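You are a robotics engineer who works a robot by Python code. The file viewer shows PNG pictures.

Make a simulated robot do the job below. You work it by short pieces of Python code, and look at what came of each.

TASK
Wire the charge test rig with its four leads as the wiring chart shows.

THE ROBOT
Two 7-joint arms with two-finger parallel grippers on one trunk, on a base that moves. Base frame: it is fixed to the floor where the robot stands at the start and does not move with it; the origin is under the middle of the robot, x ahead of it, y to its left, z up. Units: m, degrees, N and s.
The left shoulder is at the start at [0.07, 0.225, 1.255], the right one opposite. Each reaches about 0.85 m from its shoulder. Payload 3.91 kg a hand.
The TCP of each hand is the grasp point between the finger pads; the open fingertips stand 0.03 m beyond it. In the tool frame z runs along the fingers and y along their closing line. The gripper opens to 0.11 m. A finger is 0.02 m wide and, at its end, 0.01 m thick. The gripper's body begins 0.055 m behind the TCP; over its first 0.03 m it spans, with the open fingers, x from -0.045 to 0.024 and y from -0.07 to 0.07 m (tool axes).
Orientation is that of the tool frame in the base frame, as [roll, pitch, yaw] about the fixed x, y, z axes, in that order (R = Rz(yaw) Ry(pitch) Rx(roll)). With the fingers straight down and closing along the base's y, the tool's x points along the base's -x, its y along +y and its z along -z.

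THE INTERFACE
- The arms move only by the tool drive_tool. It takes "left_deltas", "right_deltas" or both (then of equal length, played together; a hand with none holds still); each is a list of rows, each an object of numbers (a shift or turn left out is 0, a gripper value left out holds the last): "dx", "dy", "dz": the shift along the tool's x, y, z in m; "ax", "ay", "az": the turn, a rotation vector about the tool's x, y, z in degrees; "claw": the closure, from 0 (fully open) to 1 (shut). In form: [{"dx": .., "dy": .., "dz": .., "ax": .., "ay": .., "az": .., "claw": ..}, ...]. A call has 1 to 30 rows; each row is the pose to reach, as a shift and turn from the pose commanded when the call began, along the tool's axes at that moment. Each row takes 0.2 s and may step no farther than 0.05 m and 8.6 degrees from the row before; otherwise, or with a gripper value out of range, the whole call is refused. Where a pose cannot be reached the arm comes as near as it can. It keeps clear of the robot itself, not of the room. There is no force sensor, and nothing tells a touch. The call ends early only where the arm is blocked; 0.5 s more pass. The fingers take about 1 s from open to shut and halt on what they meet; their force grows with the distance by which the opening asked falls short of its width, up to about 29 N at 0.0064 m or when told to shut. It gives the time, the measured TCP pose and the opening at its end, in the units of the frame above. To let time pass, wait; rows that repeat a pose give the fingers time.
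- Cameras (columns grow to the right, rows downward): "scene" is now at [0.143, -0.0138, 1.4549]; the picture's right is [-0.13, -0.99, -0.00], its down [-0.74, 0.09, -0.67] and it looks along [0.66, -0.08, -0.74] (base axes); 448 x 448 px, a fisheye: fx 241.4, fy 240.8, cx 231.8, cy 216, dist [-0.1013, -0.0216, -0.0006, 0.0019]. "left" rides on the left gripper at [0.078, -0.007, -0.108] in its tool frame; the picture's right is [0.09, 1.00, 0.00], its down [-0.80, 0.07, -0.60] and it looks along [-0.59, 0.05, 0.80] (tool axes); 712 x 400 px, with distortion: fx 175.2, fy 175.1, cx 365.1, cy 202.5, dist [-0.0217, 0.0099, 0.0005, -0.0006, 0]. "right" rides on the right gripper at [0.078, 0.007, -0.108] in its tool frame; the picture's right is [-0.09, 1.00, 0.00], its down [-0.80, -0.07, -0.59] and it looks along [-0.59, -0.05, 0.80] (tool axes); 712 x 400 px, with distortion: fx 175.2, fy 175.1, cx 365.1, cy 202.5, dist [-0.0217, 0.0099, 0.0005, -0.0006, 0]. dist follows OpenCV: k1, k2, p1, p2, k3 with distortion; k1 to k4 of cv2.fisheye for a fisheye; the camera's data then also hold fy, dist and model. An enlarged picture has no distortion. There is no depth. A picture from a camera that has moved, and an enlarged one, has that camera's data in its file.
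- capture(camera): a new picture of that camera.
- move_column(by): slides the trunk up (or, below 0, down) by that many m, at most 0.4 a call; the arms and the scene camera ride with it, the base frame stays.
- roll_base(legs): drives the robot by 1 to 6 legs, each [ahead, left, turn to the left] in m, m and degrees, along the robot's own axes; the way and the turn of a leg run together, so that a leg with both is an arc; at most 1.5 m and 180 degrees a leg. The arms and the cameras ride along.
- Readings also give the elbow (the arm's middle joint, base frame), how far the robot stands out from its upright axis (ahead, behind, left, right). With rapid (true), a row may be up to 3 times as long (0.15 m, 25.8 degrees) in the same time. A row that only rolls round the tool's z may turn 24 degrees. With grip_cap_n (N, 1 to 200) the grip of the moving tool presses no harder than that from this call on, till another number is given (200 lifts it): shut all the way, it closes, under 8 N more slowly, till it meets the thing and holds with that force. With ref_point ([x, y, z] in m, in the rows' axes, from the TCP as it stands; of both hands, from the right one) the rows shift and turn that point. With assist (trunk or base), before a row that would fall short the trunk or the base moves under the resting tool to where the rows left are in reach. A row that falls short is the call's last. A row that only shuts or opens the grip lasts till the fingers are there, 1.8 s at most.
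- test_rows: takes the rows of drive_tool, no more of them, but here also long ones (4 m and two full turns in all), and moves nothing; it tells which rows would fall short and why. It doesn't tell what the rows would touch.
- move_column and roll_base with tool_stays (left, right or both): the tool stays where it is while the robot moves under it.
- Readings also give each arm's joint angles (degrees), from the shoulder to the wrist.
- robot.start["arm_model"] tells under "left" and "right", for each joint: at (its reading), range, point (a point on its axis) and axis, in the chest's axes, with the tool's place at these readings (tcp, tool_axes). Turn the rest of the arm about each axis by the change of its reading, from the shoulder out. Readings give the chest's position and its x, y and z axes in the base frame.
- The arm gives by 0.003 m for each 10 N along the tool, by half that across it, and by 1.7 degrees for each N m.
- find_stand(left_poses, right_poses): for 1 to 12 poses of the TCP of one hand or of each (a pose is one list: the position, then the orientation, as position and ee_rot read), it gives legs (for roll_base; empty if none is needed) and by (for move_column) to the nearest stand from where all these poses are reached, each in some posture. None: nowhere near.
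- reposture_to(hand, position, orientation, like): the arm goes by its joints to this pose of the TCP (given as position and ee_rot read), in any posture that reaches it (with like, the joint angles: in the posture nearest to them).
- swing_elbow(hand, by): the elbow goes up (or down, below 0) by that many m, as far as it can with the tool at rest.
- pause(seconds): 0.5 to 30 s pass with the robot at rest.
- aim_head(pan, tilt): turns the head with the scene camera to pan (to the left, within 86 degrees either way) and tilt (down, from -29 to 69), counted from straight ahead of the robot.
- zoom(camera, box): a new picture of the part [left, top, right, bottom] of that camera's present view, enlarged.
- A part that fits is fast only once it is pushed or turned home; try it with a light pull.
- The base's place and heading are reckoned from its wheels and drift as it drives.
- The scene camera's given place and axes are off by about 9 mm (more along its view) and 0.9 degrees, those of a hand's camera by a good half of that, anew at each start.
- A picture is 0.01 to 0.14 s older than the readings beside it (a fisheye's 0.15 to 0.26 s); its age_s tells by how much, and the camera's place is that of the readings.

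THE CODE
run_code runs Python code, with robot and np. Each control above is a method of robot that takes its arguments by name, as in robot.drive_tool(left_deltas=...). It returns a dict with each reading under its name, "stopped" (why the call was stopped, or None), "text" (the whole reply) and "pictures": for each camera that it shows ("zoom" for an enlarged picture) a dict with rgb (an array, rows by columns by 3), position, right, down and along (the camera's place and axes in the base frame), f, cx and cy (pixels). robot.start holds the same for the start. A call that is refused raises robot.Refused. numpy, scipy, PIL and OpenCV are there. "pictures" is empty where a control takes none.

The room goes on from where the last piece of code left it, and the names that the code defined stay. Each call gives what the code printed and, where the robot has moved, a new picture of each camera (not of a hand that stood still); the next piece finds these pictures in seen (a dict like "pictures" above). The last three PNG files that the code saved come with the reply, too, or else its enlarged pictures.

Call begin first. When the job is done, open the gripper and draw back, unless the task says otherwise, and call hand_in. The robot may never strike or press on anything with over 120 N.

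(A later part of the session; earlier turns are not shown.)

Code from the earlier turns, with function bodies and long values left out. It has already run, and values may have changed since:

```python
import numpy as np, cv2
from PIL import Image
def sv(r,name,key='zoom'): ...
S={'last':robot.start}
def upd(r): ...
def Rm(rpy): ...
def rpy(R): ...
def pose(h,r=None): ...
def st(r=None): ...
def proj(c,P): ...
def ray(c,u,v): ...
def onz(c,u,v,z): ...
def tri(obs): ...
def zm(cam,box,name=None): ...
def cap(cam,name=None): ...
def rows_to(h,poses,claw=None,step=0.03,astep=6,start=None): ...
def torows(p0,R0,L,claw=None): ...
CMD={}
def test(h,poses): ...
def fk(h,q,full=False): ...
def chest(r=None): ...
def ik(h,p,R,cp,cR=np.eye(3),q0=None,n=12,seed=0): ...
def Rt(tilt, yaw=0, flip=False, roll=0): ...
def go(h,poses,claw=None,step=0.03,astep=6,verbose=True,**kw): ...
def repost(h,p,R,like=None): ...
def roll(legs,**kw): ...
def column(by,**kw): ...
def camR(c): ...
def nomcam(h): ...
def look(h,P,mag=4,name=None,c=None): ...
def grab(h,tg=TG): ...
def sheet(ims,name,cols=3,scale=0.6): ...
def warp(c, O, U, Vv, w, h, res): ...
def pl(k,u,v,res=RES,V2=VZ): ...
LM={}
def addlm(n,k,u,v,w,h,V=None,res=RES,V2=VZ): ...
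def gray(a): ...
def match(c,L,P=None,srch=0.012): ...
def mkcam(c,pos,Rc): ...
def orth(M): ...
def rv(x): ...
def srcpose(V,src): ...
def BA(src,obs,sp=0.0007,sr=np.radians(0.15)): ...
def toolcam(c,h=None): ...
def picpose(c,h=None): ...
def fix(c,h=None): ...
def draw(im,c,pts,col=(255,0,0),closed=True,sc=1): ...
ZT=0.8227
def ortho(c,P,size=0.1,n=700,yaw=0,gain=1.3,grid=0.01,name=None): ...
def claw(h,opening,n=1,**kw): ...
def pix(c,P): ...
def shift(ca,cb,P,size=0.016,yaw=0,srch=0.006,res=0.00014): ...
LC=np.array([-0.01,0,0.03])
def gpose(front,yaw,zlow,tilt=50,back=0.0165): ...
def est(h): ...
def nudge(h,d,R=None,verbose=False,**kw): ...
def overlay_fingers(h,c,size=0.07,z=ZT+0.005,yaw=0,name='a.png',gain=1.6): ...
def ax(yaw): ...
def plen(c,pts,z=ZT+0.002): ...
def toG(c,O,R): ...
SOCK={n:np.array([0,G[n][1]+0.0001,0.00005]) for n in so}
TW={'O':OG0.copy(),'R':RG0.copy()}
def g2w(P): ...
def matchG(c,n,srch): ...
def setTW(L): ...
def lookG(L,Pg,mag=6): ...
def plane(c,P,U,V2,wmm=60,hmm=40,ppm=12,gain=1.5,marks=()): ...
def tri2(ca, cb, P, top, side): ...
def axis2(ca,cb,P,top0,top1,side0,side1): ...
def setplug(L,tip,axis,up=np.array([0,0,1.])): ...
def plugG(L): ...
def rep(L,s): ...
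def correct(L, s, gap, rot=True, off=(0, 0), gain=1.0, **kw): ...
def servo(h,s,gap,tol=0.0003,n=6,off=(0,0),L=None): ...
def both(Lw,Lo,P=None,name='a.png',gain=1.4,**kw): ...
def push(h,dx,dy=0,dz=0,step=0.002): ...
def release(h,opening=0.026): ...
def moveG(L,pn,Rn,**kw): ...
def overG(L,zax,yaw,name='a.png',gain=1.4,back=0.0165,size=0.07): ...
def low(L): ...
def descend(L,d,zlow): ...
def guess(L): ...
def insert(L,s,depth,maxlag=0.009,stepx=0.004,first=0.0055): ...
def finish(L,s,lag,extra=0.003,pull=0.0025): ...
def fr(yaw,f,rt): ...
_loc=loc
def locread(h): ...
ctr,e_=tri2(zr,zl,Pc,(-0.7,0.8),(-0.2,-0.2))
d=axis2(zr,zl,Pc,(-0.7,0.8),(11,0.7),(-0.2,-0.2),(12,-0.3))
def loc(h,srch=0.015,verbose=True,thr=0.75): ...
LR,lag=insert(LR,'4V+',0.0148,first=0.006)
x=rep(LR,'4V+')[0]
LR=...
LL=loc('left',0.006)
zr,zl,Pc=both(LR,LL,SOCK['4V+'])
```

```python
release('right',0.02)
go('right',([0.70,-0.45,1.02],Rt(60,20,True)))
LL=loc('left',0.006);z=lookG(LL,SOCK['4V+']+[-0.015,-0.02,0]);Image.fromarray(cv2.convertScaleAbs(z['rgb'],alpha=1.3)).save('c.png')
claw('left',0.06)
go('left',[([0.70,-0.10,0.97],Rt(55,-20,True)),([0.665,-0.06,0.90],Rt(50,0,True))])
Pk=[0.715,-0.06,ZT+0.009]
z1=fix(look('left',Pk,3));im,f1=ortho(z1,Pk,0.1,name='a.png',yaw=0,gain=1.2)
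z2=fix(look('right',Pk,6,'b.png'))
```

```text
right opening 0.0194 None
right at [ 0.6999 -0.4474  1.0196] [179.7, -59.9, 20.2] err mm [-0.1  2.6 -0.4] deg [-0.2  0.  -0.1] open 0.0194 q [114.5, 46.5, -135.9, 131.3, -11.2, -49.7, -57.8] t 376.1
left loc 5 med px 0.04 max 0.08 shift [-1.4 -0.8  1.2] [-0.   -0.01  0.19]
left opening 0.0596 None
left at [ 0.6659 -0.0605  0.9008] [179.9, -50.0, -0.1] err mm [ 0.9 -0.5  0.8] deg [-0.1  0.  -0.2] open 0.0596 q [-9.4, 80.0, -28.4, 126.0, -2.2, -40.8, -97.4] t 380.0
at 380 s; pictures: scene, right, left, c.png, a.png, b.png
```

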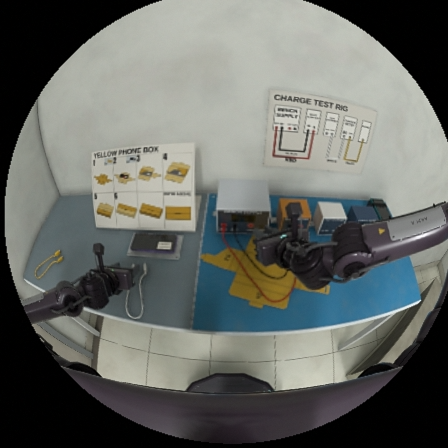

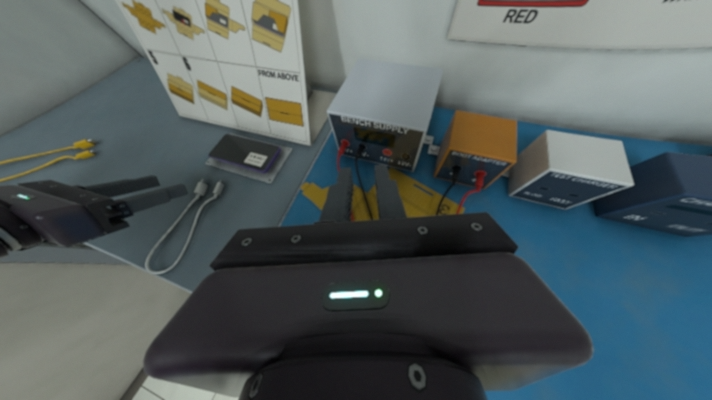

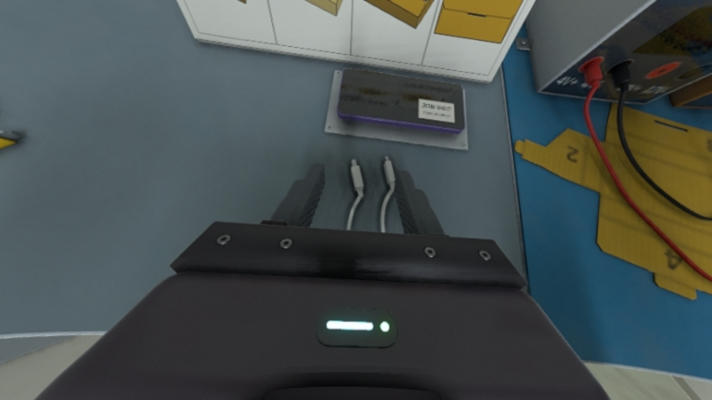

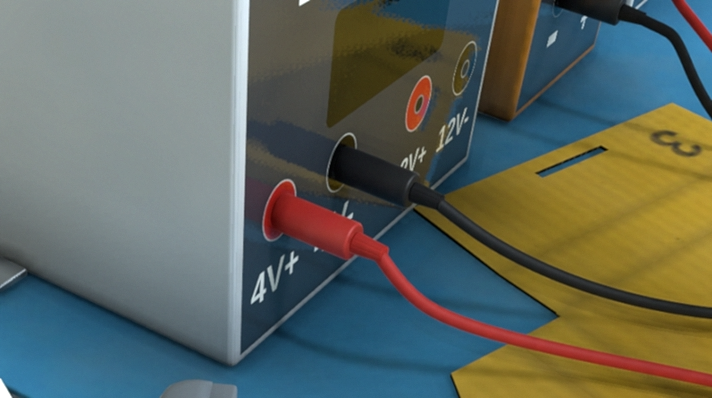

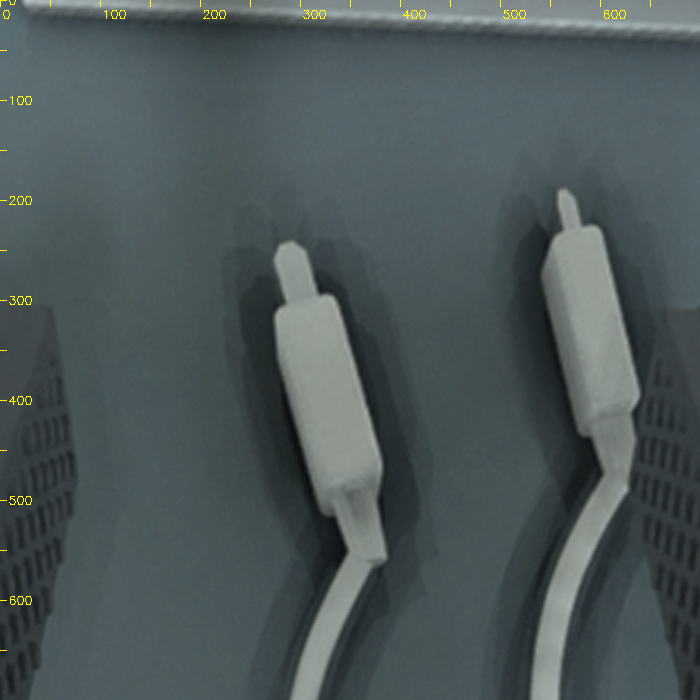

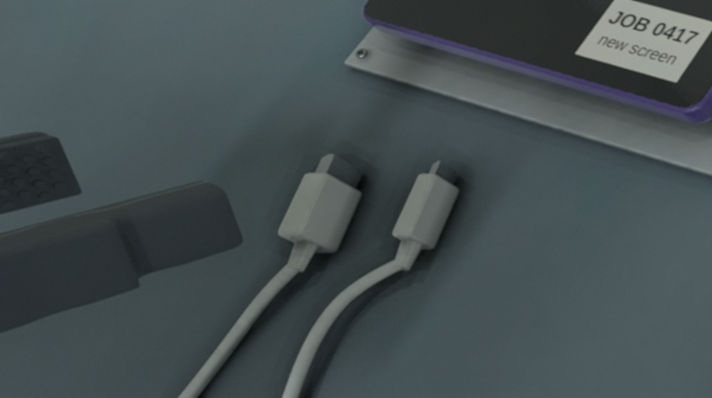

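```python
WC=f1(578,240);WA=f1(305,310);print(WC,WA)
go('left',([0.68,-0.08,1.18],Rt(72,0,True)))
r=upd(robot.swing_elbow(hand='left',by=-0.25));CMD.pop('left',None);print(r['stands out'],r['left_elbow'],r['left_joint angles'])
go('right',([0.66,-0.47,1.02],Rt(55,15,True)))
r=roll([[0,0.30,0]])
claw('right',0.05)
go('right',[([0.68,-0.10,0.89],Rt(50,14,True))])
print(S['last']['stands out'])
Pk=[0.715,-0.085,ZT+0.007]
z1=fix(look('right',Pk,3.5));im,f1=ortho(z1,Pk,0.1,name='a.png',yaw=14,gain=1.2)
```

```text
[ 0.73064286 -0.09264286  0.8317    ] [ 0.72064286 -0.05364286  0.8317    ]
left at [ 0.6817 -0.0799  1.1813] [179.5, -71.7, 0.2] err mm [1.7 0.1 1.3] deg [-0.2  0.3 -0.3] open 0.0596 q [2.9, 58.9, 21.8, 144.1, -65.0, -45.7, -71.1] t 383.6
[0.54, 0.265, 0.491, 0.512] [0.3372, 0.0512, 1.0237] [12.9, 37.6, 22.6, 143.0, -82.5, -51.0, -78.2]
right at [ 0.6609 -0.4686  1.0198] [-179.8, -55.0, 15.0] err mm [ 0.9  1.4 -0.2] deg [0.1 0.  0.2] open 0.0194 q [107.9, 53.2, -122.8, 137.9, -34.6, -53.3, -44.1] t 385.5
left [0.6835, 0.2185, 1.1797] [179.6, -71.7, 0.2] 0.0596 [13.0, 37.7, 22.4, 142.9, -82.7, -51.2, -77.9]
right [0.6612, -0.1712, 1.02] [-179.8, -55.0, 15.2] 0.0194 [108.0, 53.2, -122.9, 138.0, -34.7, -53.4, -44.0]
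base [0.1967, -0.062, -0.1] chest [0.2, -0.063, 1.2416] t 388.1 stopped None
right opening 0.0499 None
right at [ 0.681  -0.1004  0.8901] [179.9, -50.3, 14.2] err mm [ 1.  -0.4  0.1] deg [ 0.  -0.3  0.1] open 0.0499 q [90.0, 29.0, -126.0, 116.1, -23.5, -59.2, -43.5] t 390.3
[0.521, 0.265, 0.495, 0.43]
at 390 s; pictures: scene, right, left, a.png
```

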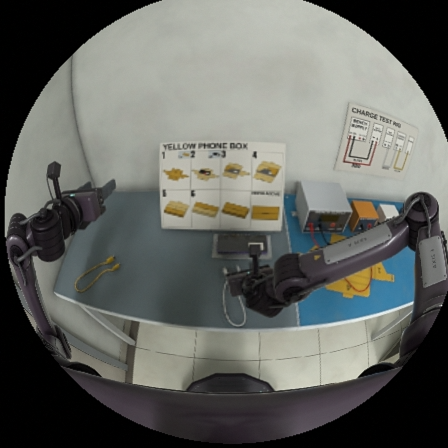

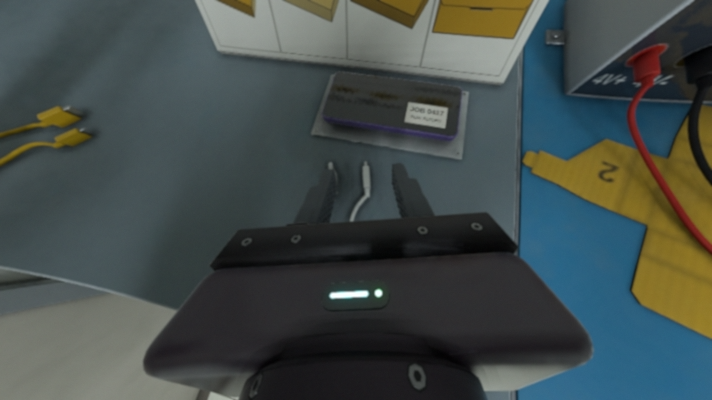

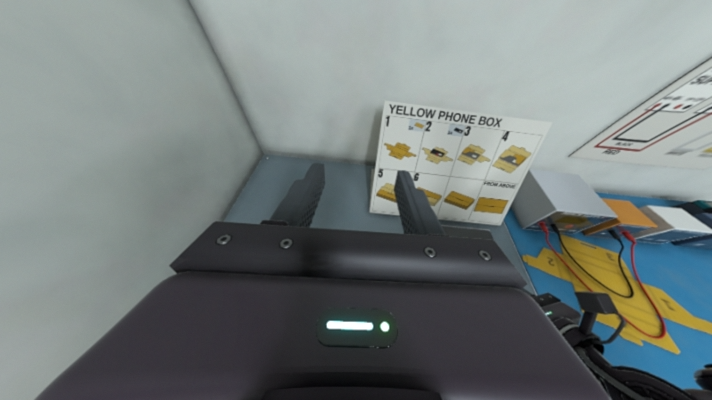

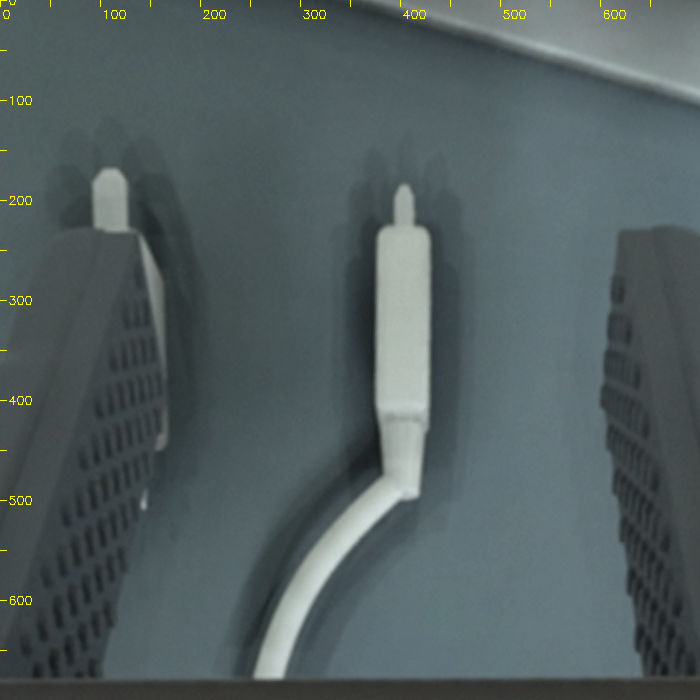

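```python
def wloc(h):
    p,R=est(h);return p+R@LC
def tip_over(h,front,yaw,half,hc,side,opening,arc,tilt=50):
    # side=+1: push to the right with the left-side finger
    pg,Rg=gpose(front,yaw,ZT+hc,tilt=tilt,back=0.013);rt=side*ax(yaw-90)
    p0=pg+rt*(opening/2-half-0.003)
    go(h,[(p0+[0,0,0.02],Rg)],verbose=False);go(h,(p0,Rg),step=0.005,verbose=False)
    e=wloc(h)-(p0+Rg@LC);print('start err',e.round(4));p0=p0-e*[1,1,1]
    go(h,[(p0,Rg),(p0+rt*0.003,Rg)]+[(p0+rt*(0.003+a)+[0,0,b],Rg) for a,b in arc],step=0.0015,verbose=False)
    nudge(h,[0,0,0.025],step=0.008)
frontC=f1(404,240)
tip_over('right',frontC,13.5,0.00375,0.0092,+1,0.05,[(0.005,0.003),(0.011,0.003)])
z1=fix(look('right',Pk,3.5));im,f1=ortho(z1,[0.715,-0.095,ZT+0.004],0.1,name='a.png',yaw=14,gain=1.2)
```

```text
start err [0.001  0.0001 0.0002]
at 396 s; pictures: scene, right, a.png
```

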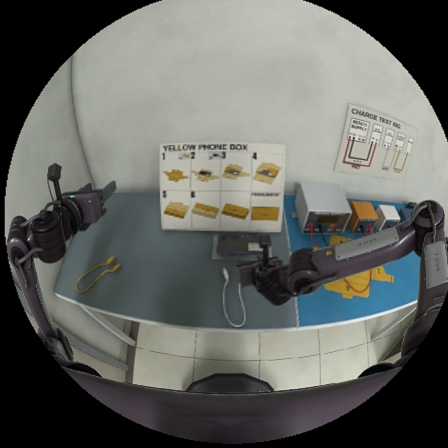

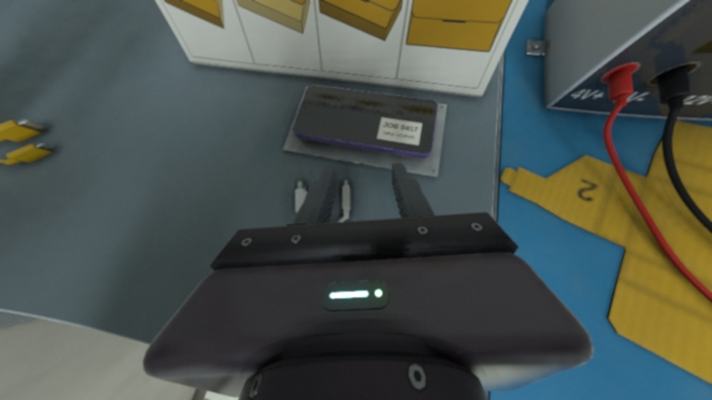

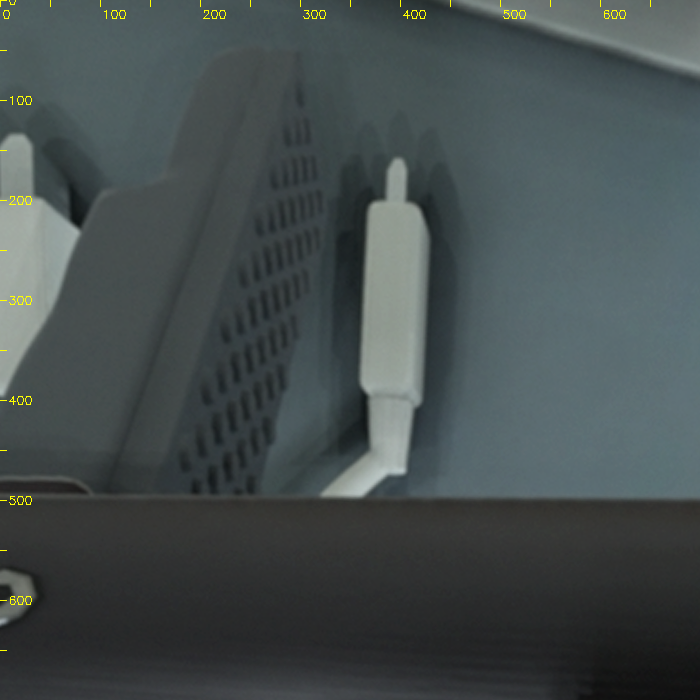

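```python
go('right',[([0.675,-0.062,0.885],Rt(50,14,True))])
Pk=[0.71,-0.05,ZT+0.02]
z1=fix(look('right',Pk,3.5));im,f1=ortho(z1,Pk,0.1,name='a.png',yaw=14,gain=1.2)
a=plane(z2,[0.72,-0.0536,ZT+0.01],-ax(14),[0,0,-1],gain=1.6)
b=plane(z2,[0.73,-0.0926,ZT+0.007],-ax(14),[0,0,-1],gain=1.6)
sheet([a,b],'b.png',2,1)
```

```text
right at [ 0.6786 -0.0619  0.8855] [179.8, -50.2, 14.3] err mm [3.6 0.1 0.5] deg [-0.1 -0.2  0.1] open 0.0499 q [80.2, 25.7, -115.8, 111.4, -28.6, -62.8, -46.5] t 397.2
at 397 s; pictures: scene, right, a.png, b.png
```

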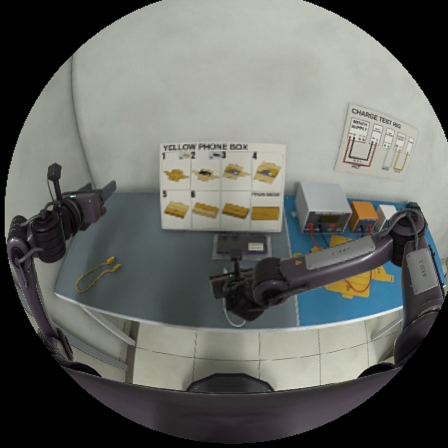

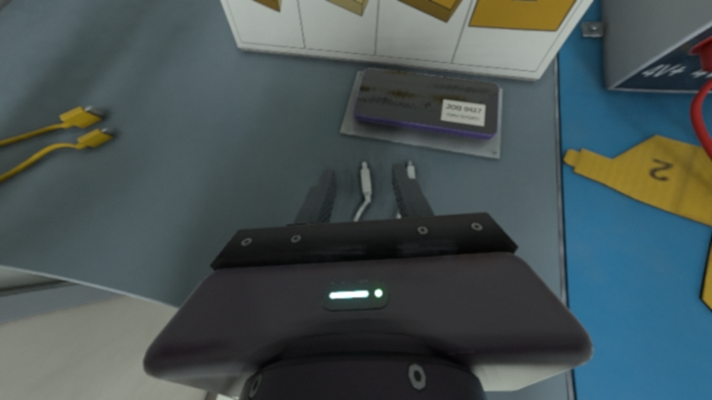

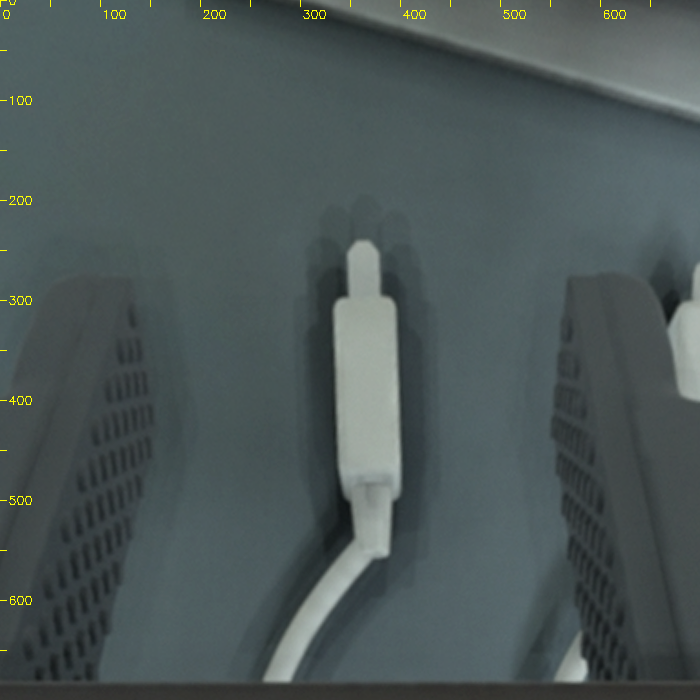

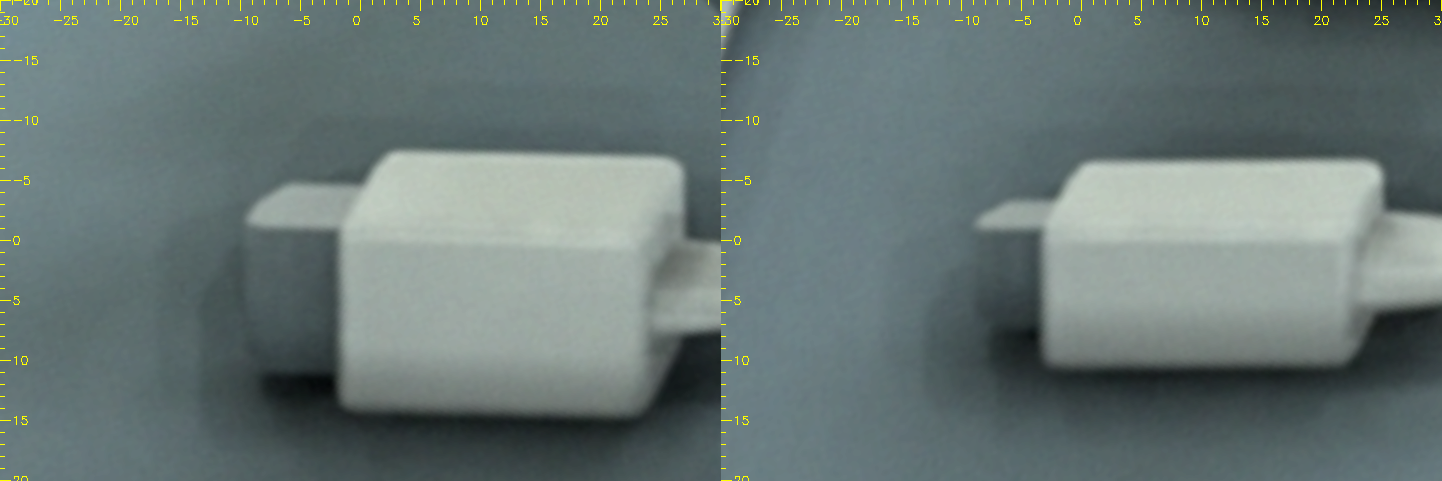

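```python
fA=onz(z1,*proj(z1,f1(365,297))[0],ZT+0.016);print(fA)
tip_over('right',fA,15.3,0.0045,0.0118,-1,0.05,[(0.004,0.002),(0.009,0.0028),(0.015,0.0025)])
nudge('right',-0.02*ax(14)+0.012*ax(14-90))
Pk=[0.708,-0.038,ZT+0.005]
z1=fix(look('right',Pk,3.5));im,f1=ortho(z1,Pk,0.1,name='a.png',yaw=14,gain=1.2)
```

```text
[ 0.71959807 -0.0497531   0.8387    ]
start err [ 0.0018  0.0006 -0.0008]
at 405 s; pictures: scene, right, a.png
```

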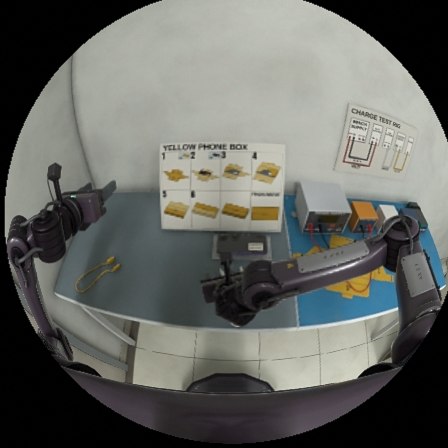

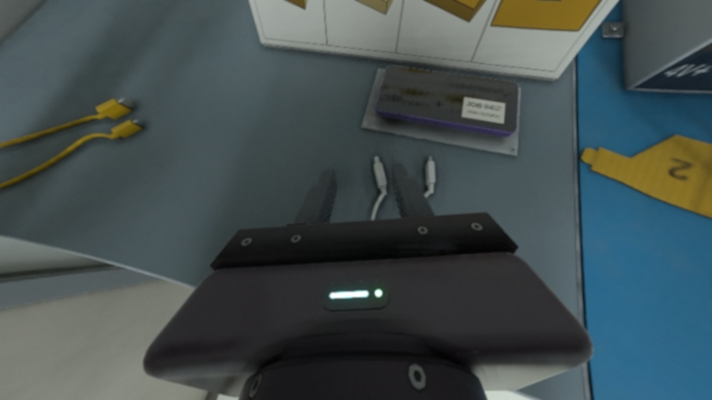

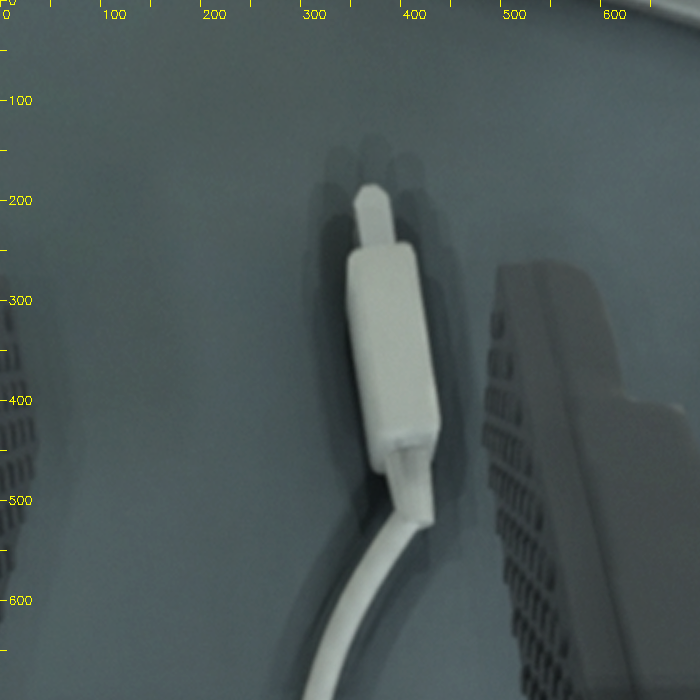

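```python
fA=onz(z1,*proj(z1,f1(383,243))[0],ZT+0.016);rA=onz(z1,*proj(z1,f1(408,440))[0],ZT+0.016);ywA=np.degrees(np.arctan2(*(fA-rA)[[1,0]]));print(fA,rA,ywA)
q0=np.array(S['last']['right_joint angles'])
for cz in (1.25,1.15):
  for bx,by in [(0.2,-0.063),(0.1,-0.063),(0.1,0.0)]:
    print(bx,by,cz,[ik('right',[0.70,-0.04,0.865],Rt(t,20,True,roll=ro),np.array([bx,by,cz]),q0=q0,n=1)[0][1:] for t,ro in ((12,0),(12,45))])
test('right',[([0.70,-0.04,0.90],Rt(12,20,True)),([0.70,-0.04,0.865],Rt(12,20,True)),([0.70,-0.06,0.86],Rt(12,20,True,roll=45))])
```

```text
[ 0.71845146 -0.03986144  0.8387    ] [ 0.69351819 -0.04954863  0.8387    ] 21.23237870827769
0.2 -0.063 1.25 [(np.float64(21.4), array([  86.,    9., -109.,   81.,  -63.,  -10.,  -38.])), (np.float64(39.3), array([ 64.,  30., -87.,  79., -45.,  16., -61.]))]
0.1 -0.063 1.25 [(np.float64(19.3), array([  80.,   -1., -102.,   48.,  -65.,   -5.,  -61.])), (np.float64(34.9), array([ 72.,  12., -97.,  43., -46.,  36., -66.]))]
0.1 0.0 1.25 [(np.float64(22.1), array([  83.,   10., -105.,   59.,  -62.,   -3.,  -59.])), (np.float64(39.8), array([  77.,   21., -107.,   51.,  -36.,   42.,  -60.]))]
0.2 -0.063 1.15 [(np.float64(20.7), array([ 104.,    9., -113.,   90.,  -63.,    4.,  -28.])), (np.float64(36.4), array([ 76.,  35., -88.,  90., -48.,  18., -49.]))]
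0.1 -0.063 1.15 [(np.float64(13.4), array([  94.,    2., -104.,   57.,  -71.,    4.,  -52.])), (np.float64(35.4), array([ 82.,  20., -95.,  59., -49.,  34., -56.]))]
0.1 0.0 1.15 [(np.float64(13.8), array([  94.,   13., -103.,   67.,  -70.,    2.,  -55.])), (np.float64(34.3), array([ 84.,  27., -97.,  62., -50.,  38., -60.]))]
every row is in reach
at 405 s; pictures: scene
```

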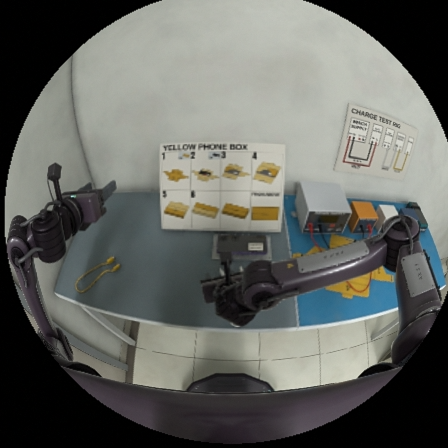

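```python
claw('right',0.026)
pg,Rg=gpose(fA,ywA,ZT+0.0105,tilt=6,back=0.023)
go('right',[(pg+[-0.01,0,0.045],Rt(30,ywA,True)),(pg+[0,0,0.03],Rg),(pg+[0,0,0.012],Rg)],step=0.01,astep=4)
c=look('right',fA,5);f,L=overlay_fingers('right',c,z=ZT+0.016,yaw=ywA,gain=1.2)
```

```text
right opening 0.0257 None
right at [ 0.7059 -0.0457  0.8758] [179.9, -6.1, 21.4] err mm [ 2.5  0.  -0.3] deg [-0.1 -0.1  0.2] open 0.0257 q [83.7, 8.5, -100.3, 76.4, -73.3, -8.1, -43.6] t 408.9
low corner [ 0.6976 -0.0484  0.8444]
at 409 s; pictures: scene, right, a.png
```

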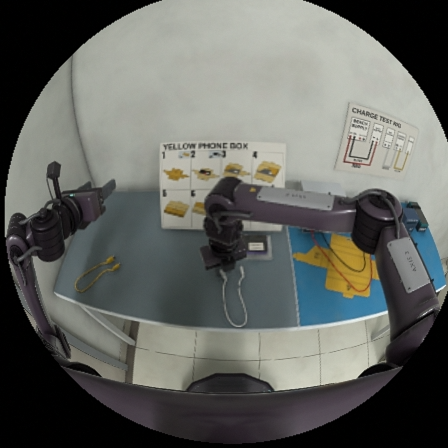

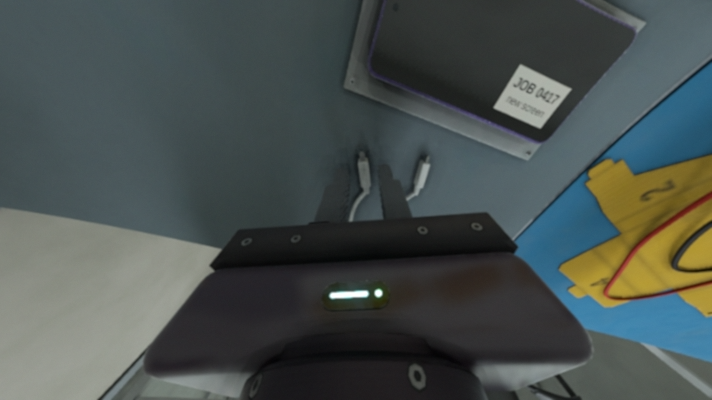

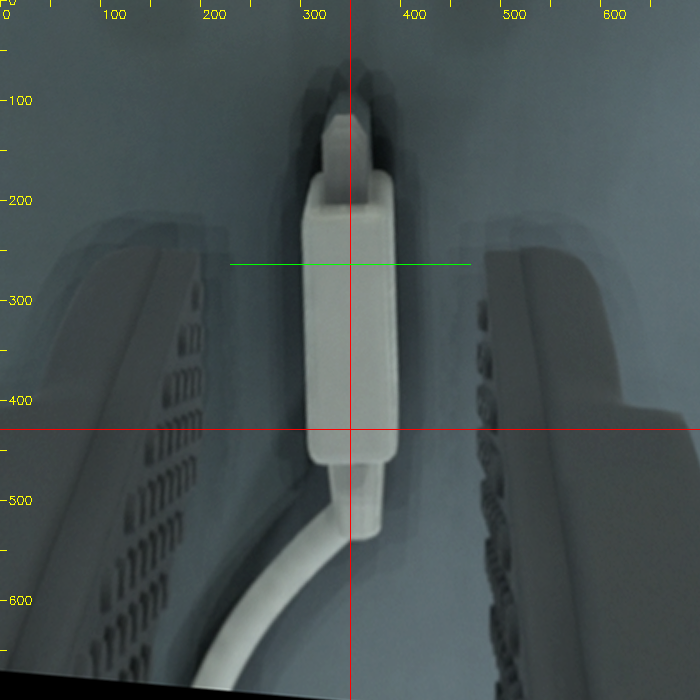

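```python
def to_low(h,z):
    for i in range(2):
        e=z-wloc(h)[2]
        if abs(e)<0.0005: break
        nudge(h,[0,0,e],step=0.004);upd(robot.pause(seconds=0.5))
    print('low z above bench mm',round((wloc(h)[2]-ZT)*1000,1))
def roll_flat(h,yaw,half,hL,ang=45,sgn=1):
    # sgn=+1 tips the plug to its right
    p,R=CMD[h];a=ax(yaw);piv=p+R@LC+sgn*half*ax(yaw-90)-[0,0,hL];P=[]
    for k,up in ((0,0.003),(1/3,0.003),(2/3,0.003),(1,0.003)):
        Q=rv(a*np.radians(sgn*ang*k));P.append((piv+Q@(p-piv)+[0,0,up],Q@R))
    z0=wloc(h)[2]-(p+R@LC)[2]
    go(h,P,step=0.005,astep=3,verbose=False);upd(robot.pause(seconds=0.5))
    e=wloc(h)[2]-(P[-1][0]+P[-1][1]@LC)[2]-z0;print('z drift mm',round(e*1000,1))
    nudge(h,[0,0,-0.0025-e],step=0.002)
def slip_out(h,w,sgn=1):
    p,R=CMD[h];up=R[:,1]*np.sign(R[2,1])
    go(h,(p+up*0.003,R),claw=1-(w+0.005)/0.11,verbose=False);upd(robot.pause(seconds=0.7))
    go(h,[(p+up*0.003-R[:,2]*0.015,R),(p+up*0.003-R[:,2]*0.035,R)],step=0.003,verbose=False)
to_low('right',ZT+0.0105)
claw('right',0,grip_cap_n=10)
roll_flat('right',ywA,0.0045,0.0105)
look('right',fA,4,'b.png')
slip_out('right',0.009)
look('right',fA,4,'a.png');st()
```

```text
low z above bench mm 11.0
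right opening 0.0083 None
z drift mm -0.2
left [0.6821, 0.2175, 1.1798] [179.6, -71.7, 0.2] 0.0596 [13.6, 38.2, 22.3, 143.0, -83.4, -50.9, -76.8]
right [0.7195, -0.0967, 0.8832] [-134.7, -4.3, 16.9] 0.0139 [71.8, 31.9, -89.9, 73.1, -54.5, 28.3, -65.7]
base [0.1967, -0.062, -0.1] chest [0.2001, -0.0629, 1.2408] t 422.4 stopped None
at 422 s; pictures: scene, right, b.png, a.png
```

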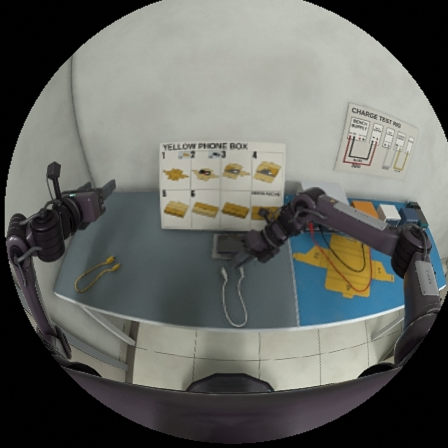

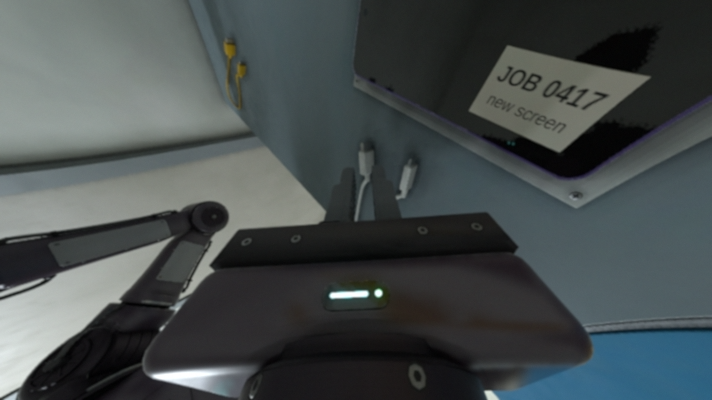

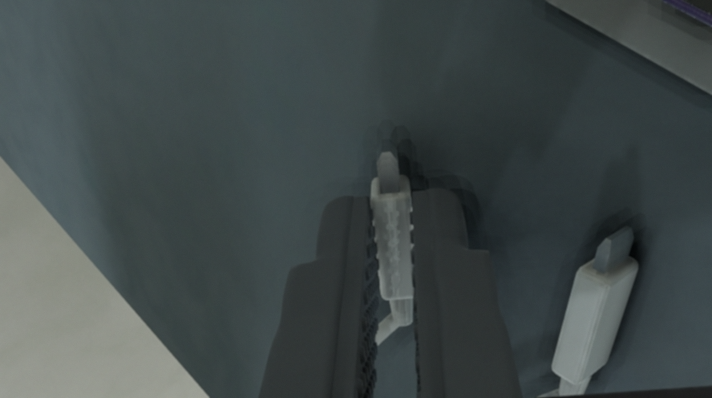

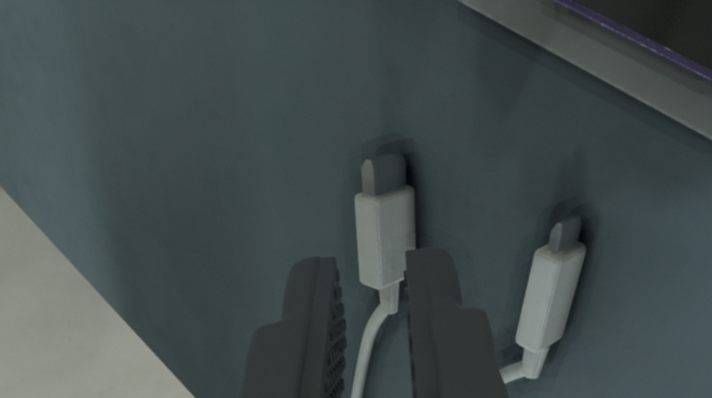

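```python
def iktrack(h,path,q0):
    q=np.array(q0,float)
    for p,R,cpos in path:
        o=ik(h,p,R,np.array(cpos),q0=q,n=1)[0];q=o[2];print(np.round(p,2),'err',o[0],'margin',o[1],q)
q0=S['last']['right_joint angles']
b1=[0.2,-0.063,1.25];b1u=[0.2,-0.063,1.41];b2=[0.14,-0.66,1.41];b2l=[0.14,-0.66,1.25]
iktrack('right',[([0.70,-0.04,0.865],Rt(6,21,True),b1),([0.70,-0.10,1.0],Rt(20,40,True,roll=-10),b1),([0.70,-0.15,1.12],Rt(20,70,True,roll=-30),b1),([0.70,-0.15,1.28],Rt(15,90,True,roll=-30),b1u),
([0.78,-0.92,1.24],Rt(10,95,True,roll=-20),b2),([0.66,-0.92,1.17],Rt(10,95,True,roll=-25),b2),([0.62,-0.85,1.08],Rt(6,90,True,roll=-45),b2),([0.62,-0.85,0.92],Rt(6,90,True,roll=-45),b2l),([0.61,-0.73,0.85],Rt(6,80,True,roll=-45),b2l)],q0)
go('right',[([0.715,-0.085,0.90],Rt(6,21,True,roll=30)),(pg+[0,0,0.025],Rg)],step=0.01,astep=4)
claw('right',0.03)
c=look('right',fA,5);f,L=overlay_fingers('right',c,z=ZT+0.016,yaw=ywA,gain=1.2)
```

```text
[ 0.7  -0.04  0.86] err 0.0 margin 20.1 [  88.    5. -112.   75.  -64.   -0.  -39.]
[ 0.7 -0.1  1. ] err 0.0 margin 22.1 [ 109.   23. -113.  106.  -62.   -8.  -50.]
[ 0.7  -0.15  1.12] err 0.0 margin 19.7 [ 123.   40. -109.  121.  -64.   -9.  -84.]
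[ 0.7  -0.15  1.28] err 0.0 margin 22.1 [ 119.   45. -105.  119.  -62.   -3. -108.]
[ 0.78 -0.92  1.24] err 0.0 margin 24.1 [ 115.   42. -119.   76.  -60.   20. -148.]
[ 0.66 -0.92  1.17] err 0.0 margin 23.8 [  97.   68. -100.  110.  -60.   -5. -146.]
[ 0.62 -0.85  1.08] err 0.0 margin 14.4 [  72.   67. -103.  125.  -21.  -47. -158.]
[ 0.62 -0.85  0.92] err 0.0 margin 14.4 [  72.   67. -103.  125.  -21.  -47. -158.]
[ 0.61 -0.73  0.85] err 0.0 margin 35.0 [  68.   33. -107.  109.  -37.  -68. -123.]
right at [ 0.705  -0.0451  0.8892] [179.9, -5.7, 21.1] err mm [1.6 0.6 0.1] deg [-0.2  0.2 -0.1] open 0.0139 q [85.5, 8.3, -100.4, 76.8, -74.3, -6.4, -42.7] t 425.4
right opening 0.0302 None
low corner [ 0.6989 -0.0477  0.8592]
at 426 s; pictures: scene, right, a.png
```

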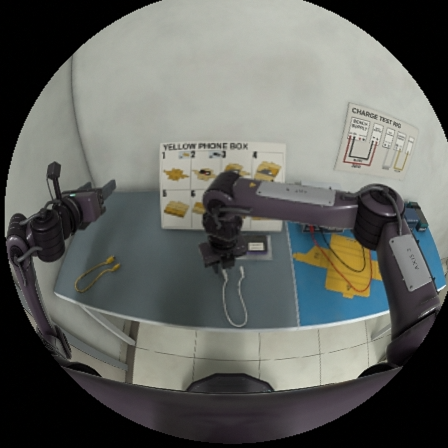

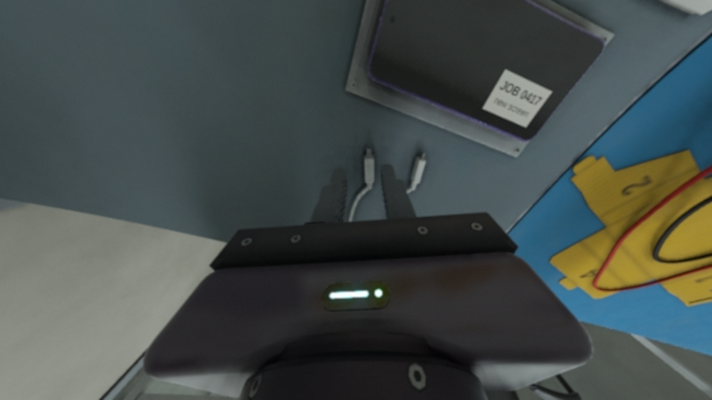

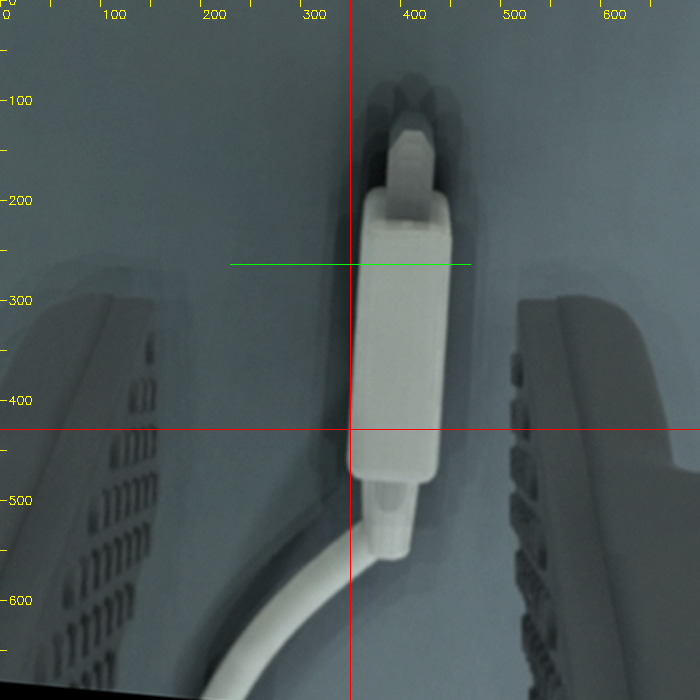

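```python
fA=f(406,222);ywA=18.1
pg,Rg=gpose(fA,ywA,ZT+0.0103,tilt=6,back=0.023)
d0=wloc('right')-(CMD['right'][0]+CMD['right'][1]@LC);d0[2]=0
go('right',[(pg-d0+[0,0,0.012],Rg),(pg-d0,Rg)],step=0.005);to_low('right',ZT+0.0103)
claw('right',0,grip_cap_n=200)
nudge('right',[0,0,0.03],step=0.008)
go('right',[([0.69,-0.08,1.0],Rt(20,40,True,roll=-10)),([0.69,-0.13,1.12],Rt(15,70,True,roll=-25))],step=0.012,astep=3)
column(0.17)
go('right',[([0.70,-0.20,1.29],Rt(10,90,True,roll=-20))],step=0.008,astep=2)
upd(robot.aim_head(pan=0,tilt=50))
look('scene',[0.70,-0.17,0.95],3,'a.png');print(S['last']['stands out'])
```

```text
right at [ 0.7052 -0.0494  0.8639] [180.0, -6.1, 18.1] err mm [2.1 1.4 0. ] deg [ 0.  -0.1 -0. ] open 0.0302 q [82.9, 8.6, -101.6, 75.8, -71.8, -8.6, -41.1] t 427.9
low z above bench mm 10.5
right opening 0.0078 None
right at [ 0.6911 -0.1292  1.1193] [154.3, -13.6, 76.4] err mm [ 1.1  0.8 -0.7] deg [ 0.   0.1 -0. ] open 0.0078 q [124.3, 32.1, -105.1, 116.6, -71.0, -0.3, -78.0] t 434.4
left [0.6829, 0.2188, 1.3474] [179.6, -71.7, 0.3] 0.0596 [13.3, 37.8, 22.4, 143.0, -83.2, -51.1, -77.3]
right [0.6929, -0.1291, 1.29] [154.5, -13.7, 76.3] 0.0078 [124.8, 32.0, -105.5, 116.4, -70.7, 0.2, -77.9]
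base [0.1967, -0.062, -0.1] chest [0.2011, -0.0641, 1.41] t 437.0 stopped None
right at [ 0.6995 -0.1989  1.2911] [159.4, -9.3, 93.5] err mm [-0.5  1.1  1.1] deg [-0.1 -0.3 -0. ] open 0.0078 q [125.8, 45.7, -108.6, 114.6, -69.4, 10.2, -110.9] t 439.6
[0.537, 0.265, 0.493, 0.498]
at 441 s; pictures: scene, right, left, a.png
```

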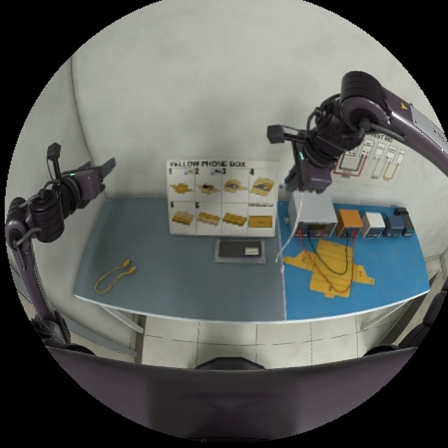

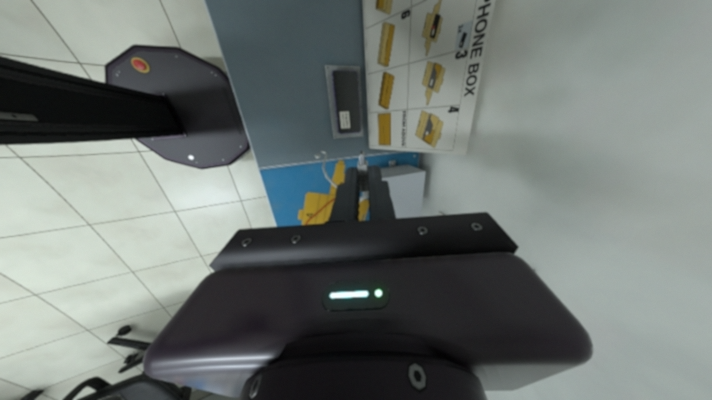

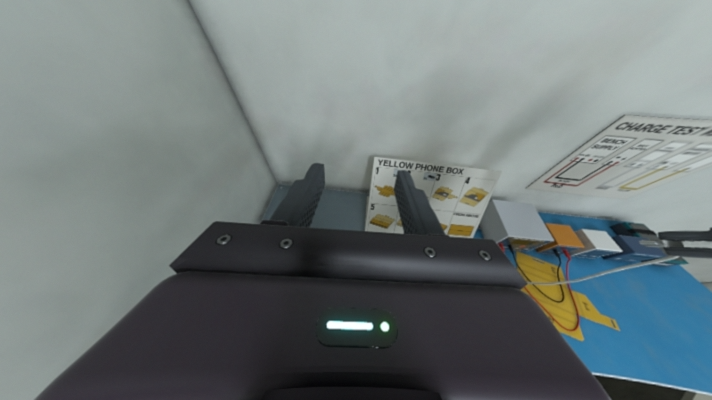

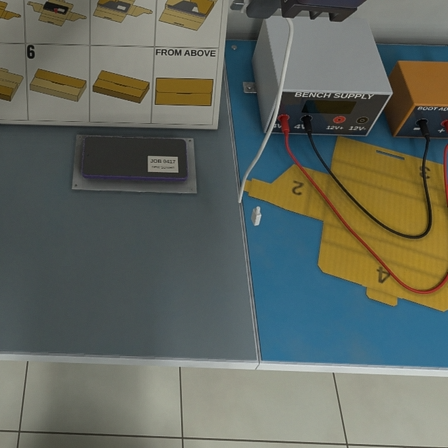

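```python
r=roll([[-0.05,-0.60,0]])
go('right',[([0.77,-0.90,1.27],Rt(10,95,True,roll=-15))],step=0.006,astep=2)
claw('left',0.06)
go('left',([0.66,-0.58,1.08],Rt(75,-50,True)))
upd(robot.pause(seconds=10))
Pt=[0.77,-0.92,0.88]
sheet([look('scene',Pt,5)['rgb'] for i in range(3)],'a.png',3,1);sheet([look('left',Pt,4)['rgb'] for i in range(2)],'b.png',2,1)
```

```text
left [0.6367, -0.3846, 1.3486] [179.3, -71.7, -0.1] 0.0596 [13.4, 37.9, 22.4, 143.0, -83.3, -51.0, -77.2]
right [0.6499, -0.8029, 1.2896] [159.4, -9.2, 93.1] 0.0078 [125.7, 45.6, -108.6, 114.5, -69.3, 10.1, -110.8]
base [0.1461, -0.6653, -0.6] chest [0.1537, -0.664, 1.4114] t 447.5 stopped None
right at [ 0.7703 -0.9016  1.27  ] [164.8, -9.9, 97.6] err mm [ 0.3 -1.6  0. ] deg [ 0.2  0.1 -0. ] open 0.0078 q [119.2, 39.5, -116.8, 78.2, -67.6, 23.6, -144.6] t 453.3
left opening 0.0596 None
left at [ 0.6611 -0.5786  1.0783] [-179.1, -75.0, -50.6] err mm [ 1.1  1.4 -1.7] deg [ 0.1 -0.2  0.3] open 0.0596 q [-6.1, 20.5, -4.7, 105.1, -44.5, -6.4, -161.0] t 458.0
at 468 s; pictures: scene, right, left, a.png, b.png
```

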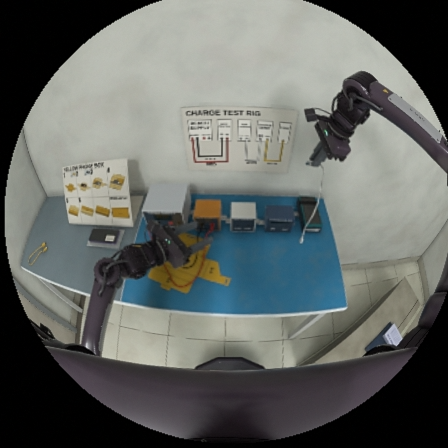

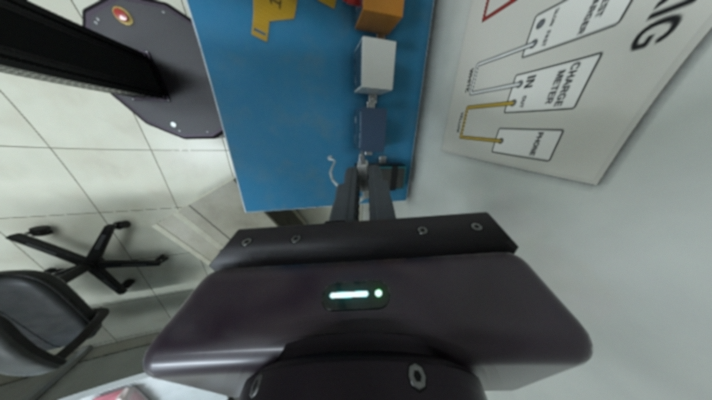

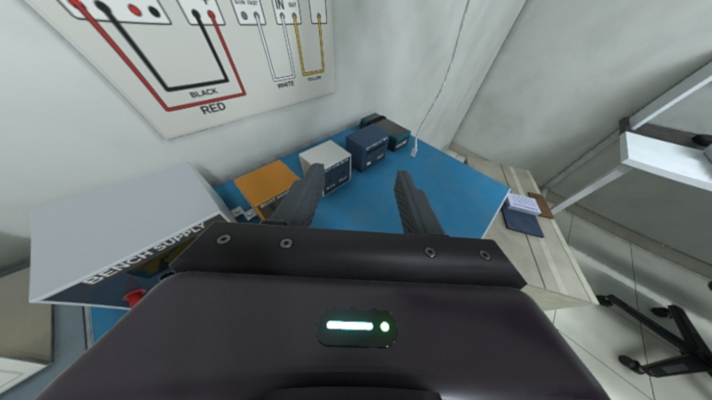

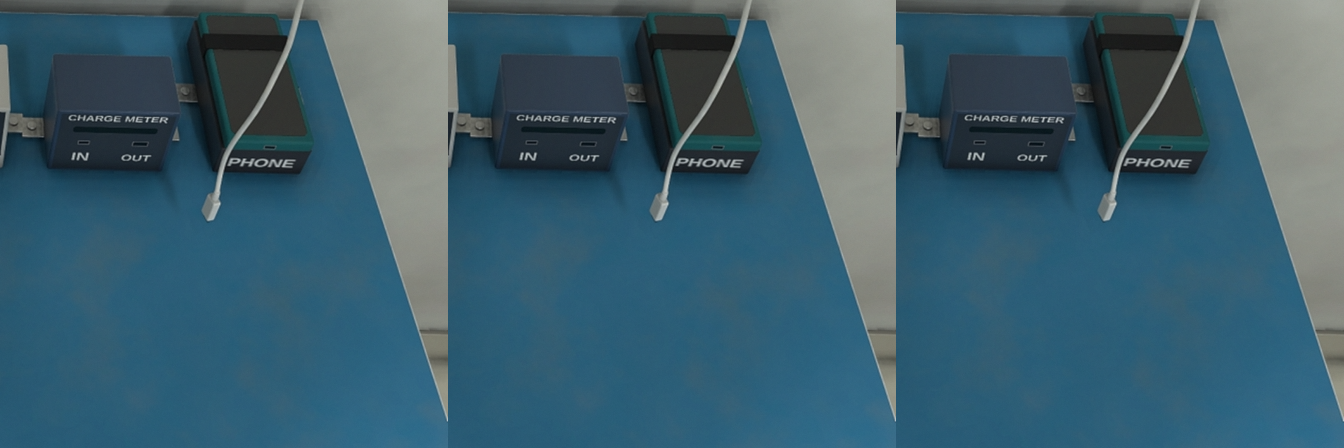

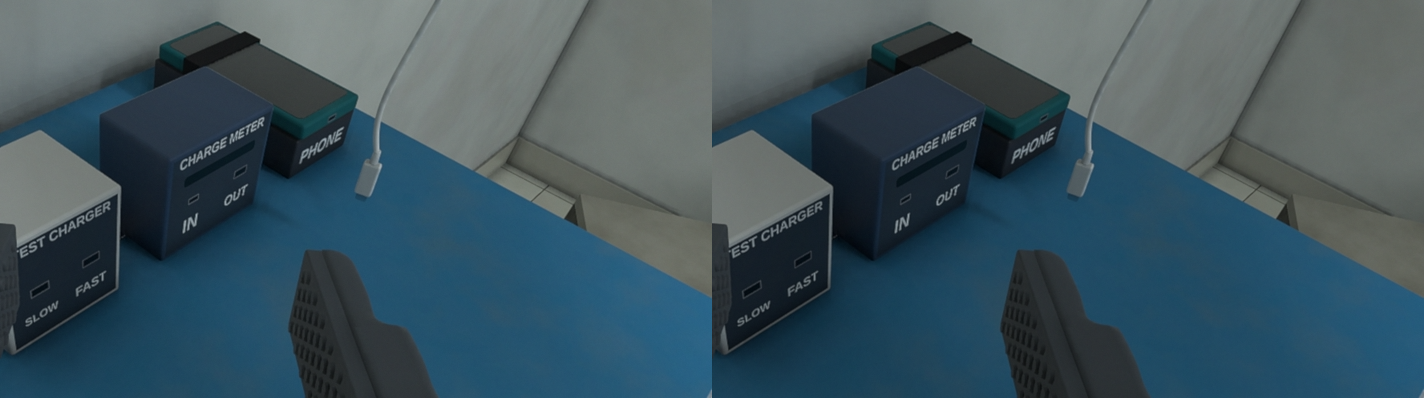

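```python
LL=loc('left',0.015);setTW(LL)
cs=look('scene',Pt,5);cl=fix(look('left',Pt,4))
Pp,e_=tri([(cs,211,207),(cl,368,180)]);print(Pp,e_)
cl=fix(look('left',Pp,6));cs=look('scene',Pp,6);cr=fix(look('right',Pp,6))
def crop(c,P,r=50,k=5):
    u,v=proj(c,P)[0];im=cv2.getRectSubPix(np.ascontiguousarray(c['rgb']),(2*r,2*r),(float(u),float(v)));return cv2.convertScaleAbs(cv2.resize(im,None,fx=k,fy=k,interpolation=cv2.INTER_CUBIC),alpha=1.5)
sheet([crop(cl,Pp),crop(cs,Pp),crop(cr,Pp)],'a.png',3,1)
for c in (cl,cs,cr): d=c['position']-Pp;print(np.degrees(np.arctan2(d[1],d[0])),np.degrees(np.arcsin(d[2]/np.linalg.norm(d))),np.linalg.norm(d)/c['f']/5*1000)
im,_=ortho(cr,Pp,0.06,n=600,name='b.png',gain=1.5)
```

```text
left loc 13 med px 0.06 max 0.12 shift [-3.5  2.7 -0.3] [ 0.06 -0.2  -0.1 ]
rig at [ 0.8748 -0.3494  0.8675] yaw -2.56
[ 0.76283005 -0.92657018  0.89315375] [0.0008, 0.0008]
110.35066398586623 32.70916187543821 0.10209932863345988
151.27111023850003 52.87813794680438 0.14846070611505818
107.87270487563569 81.1983752521499 0.09687212957267961
at 468 s; pictures: a.png, b.png
```

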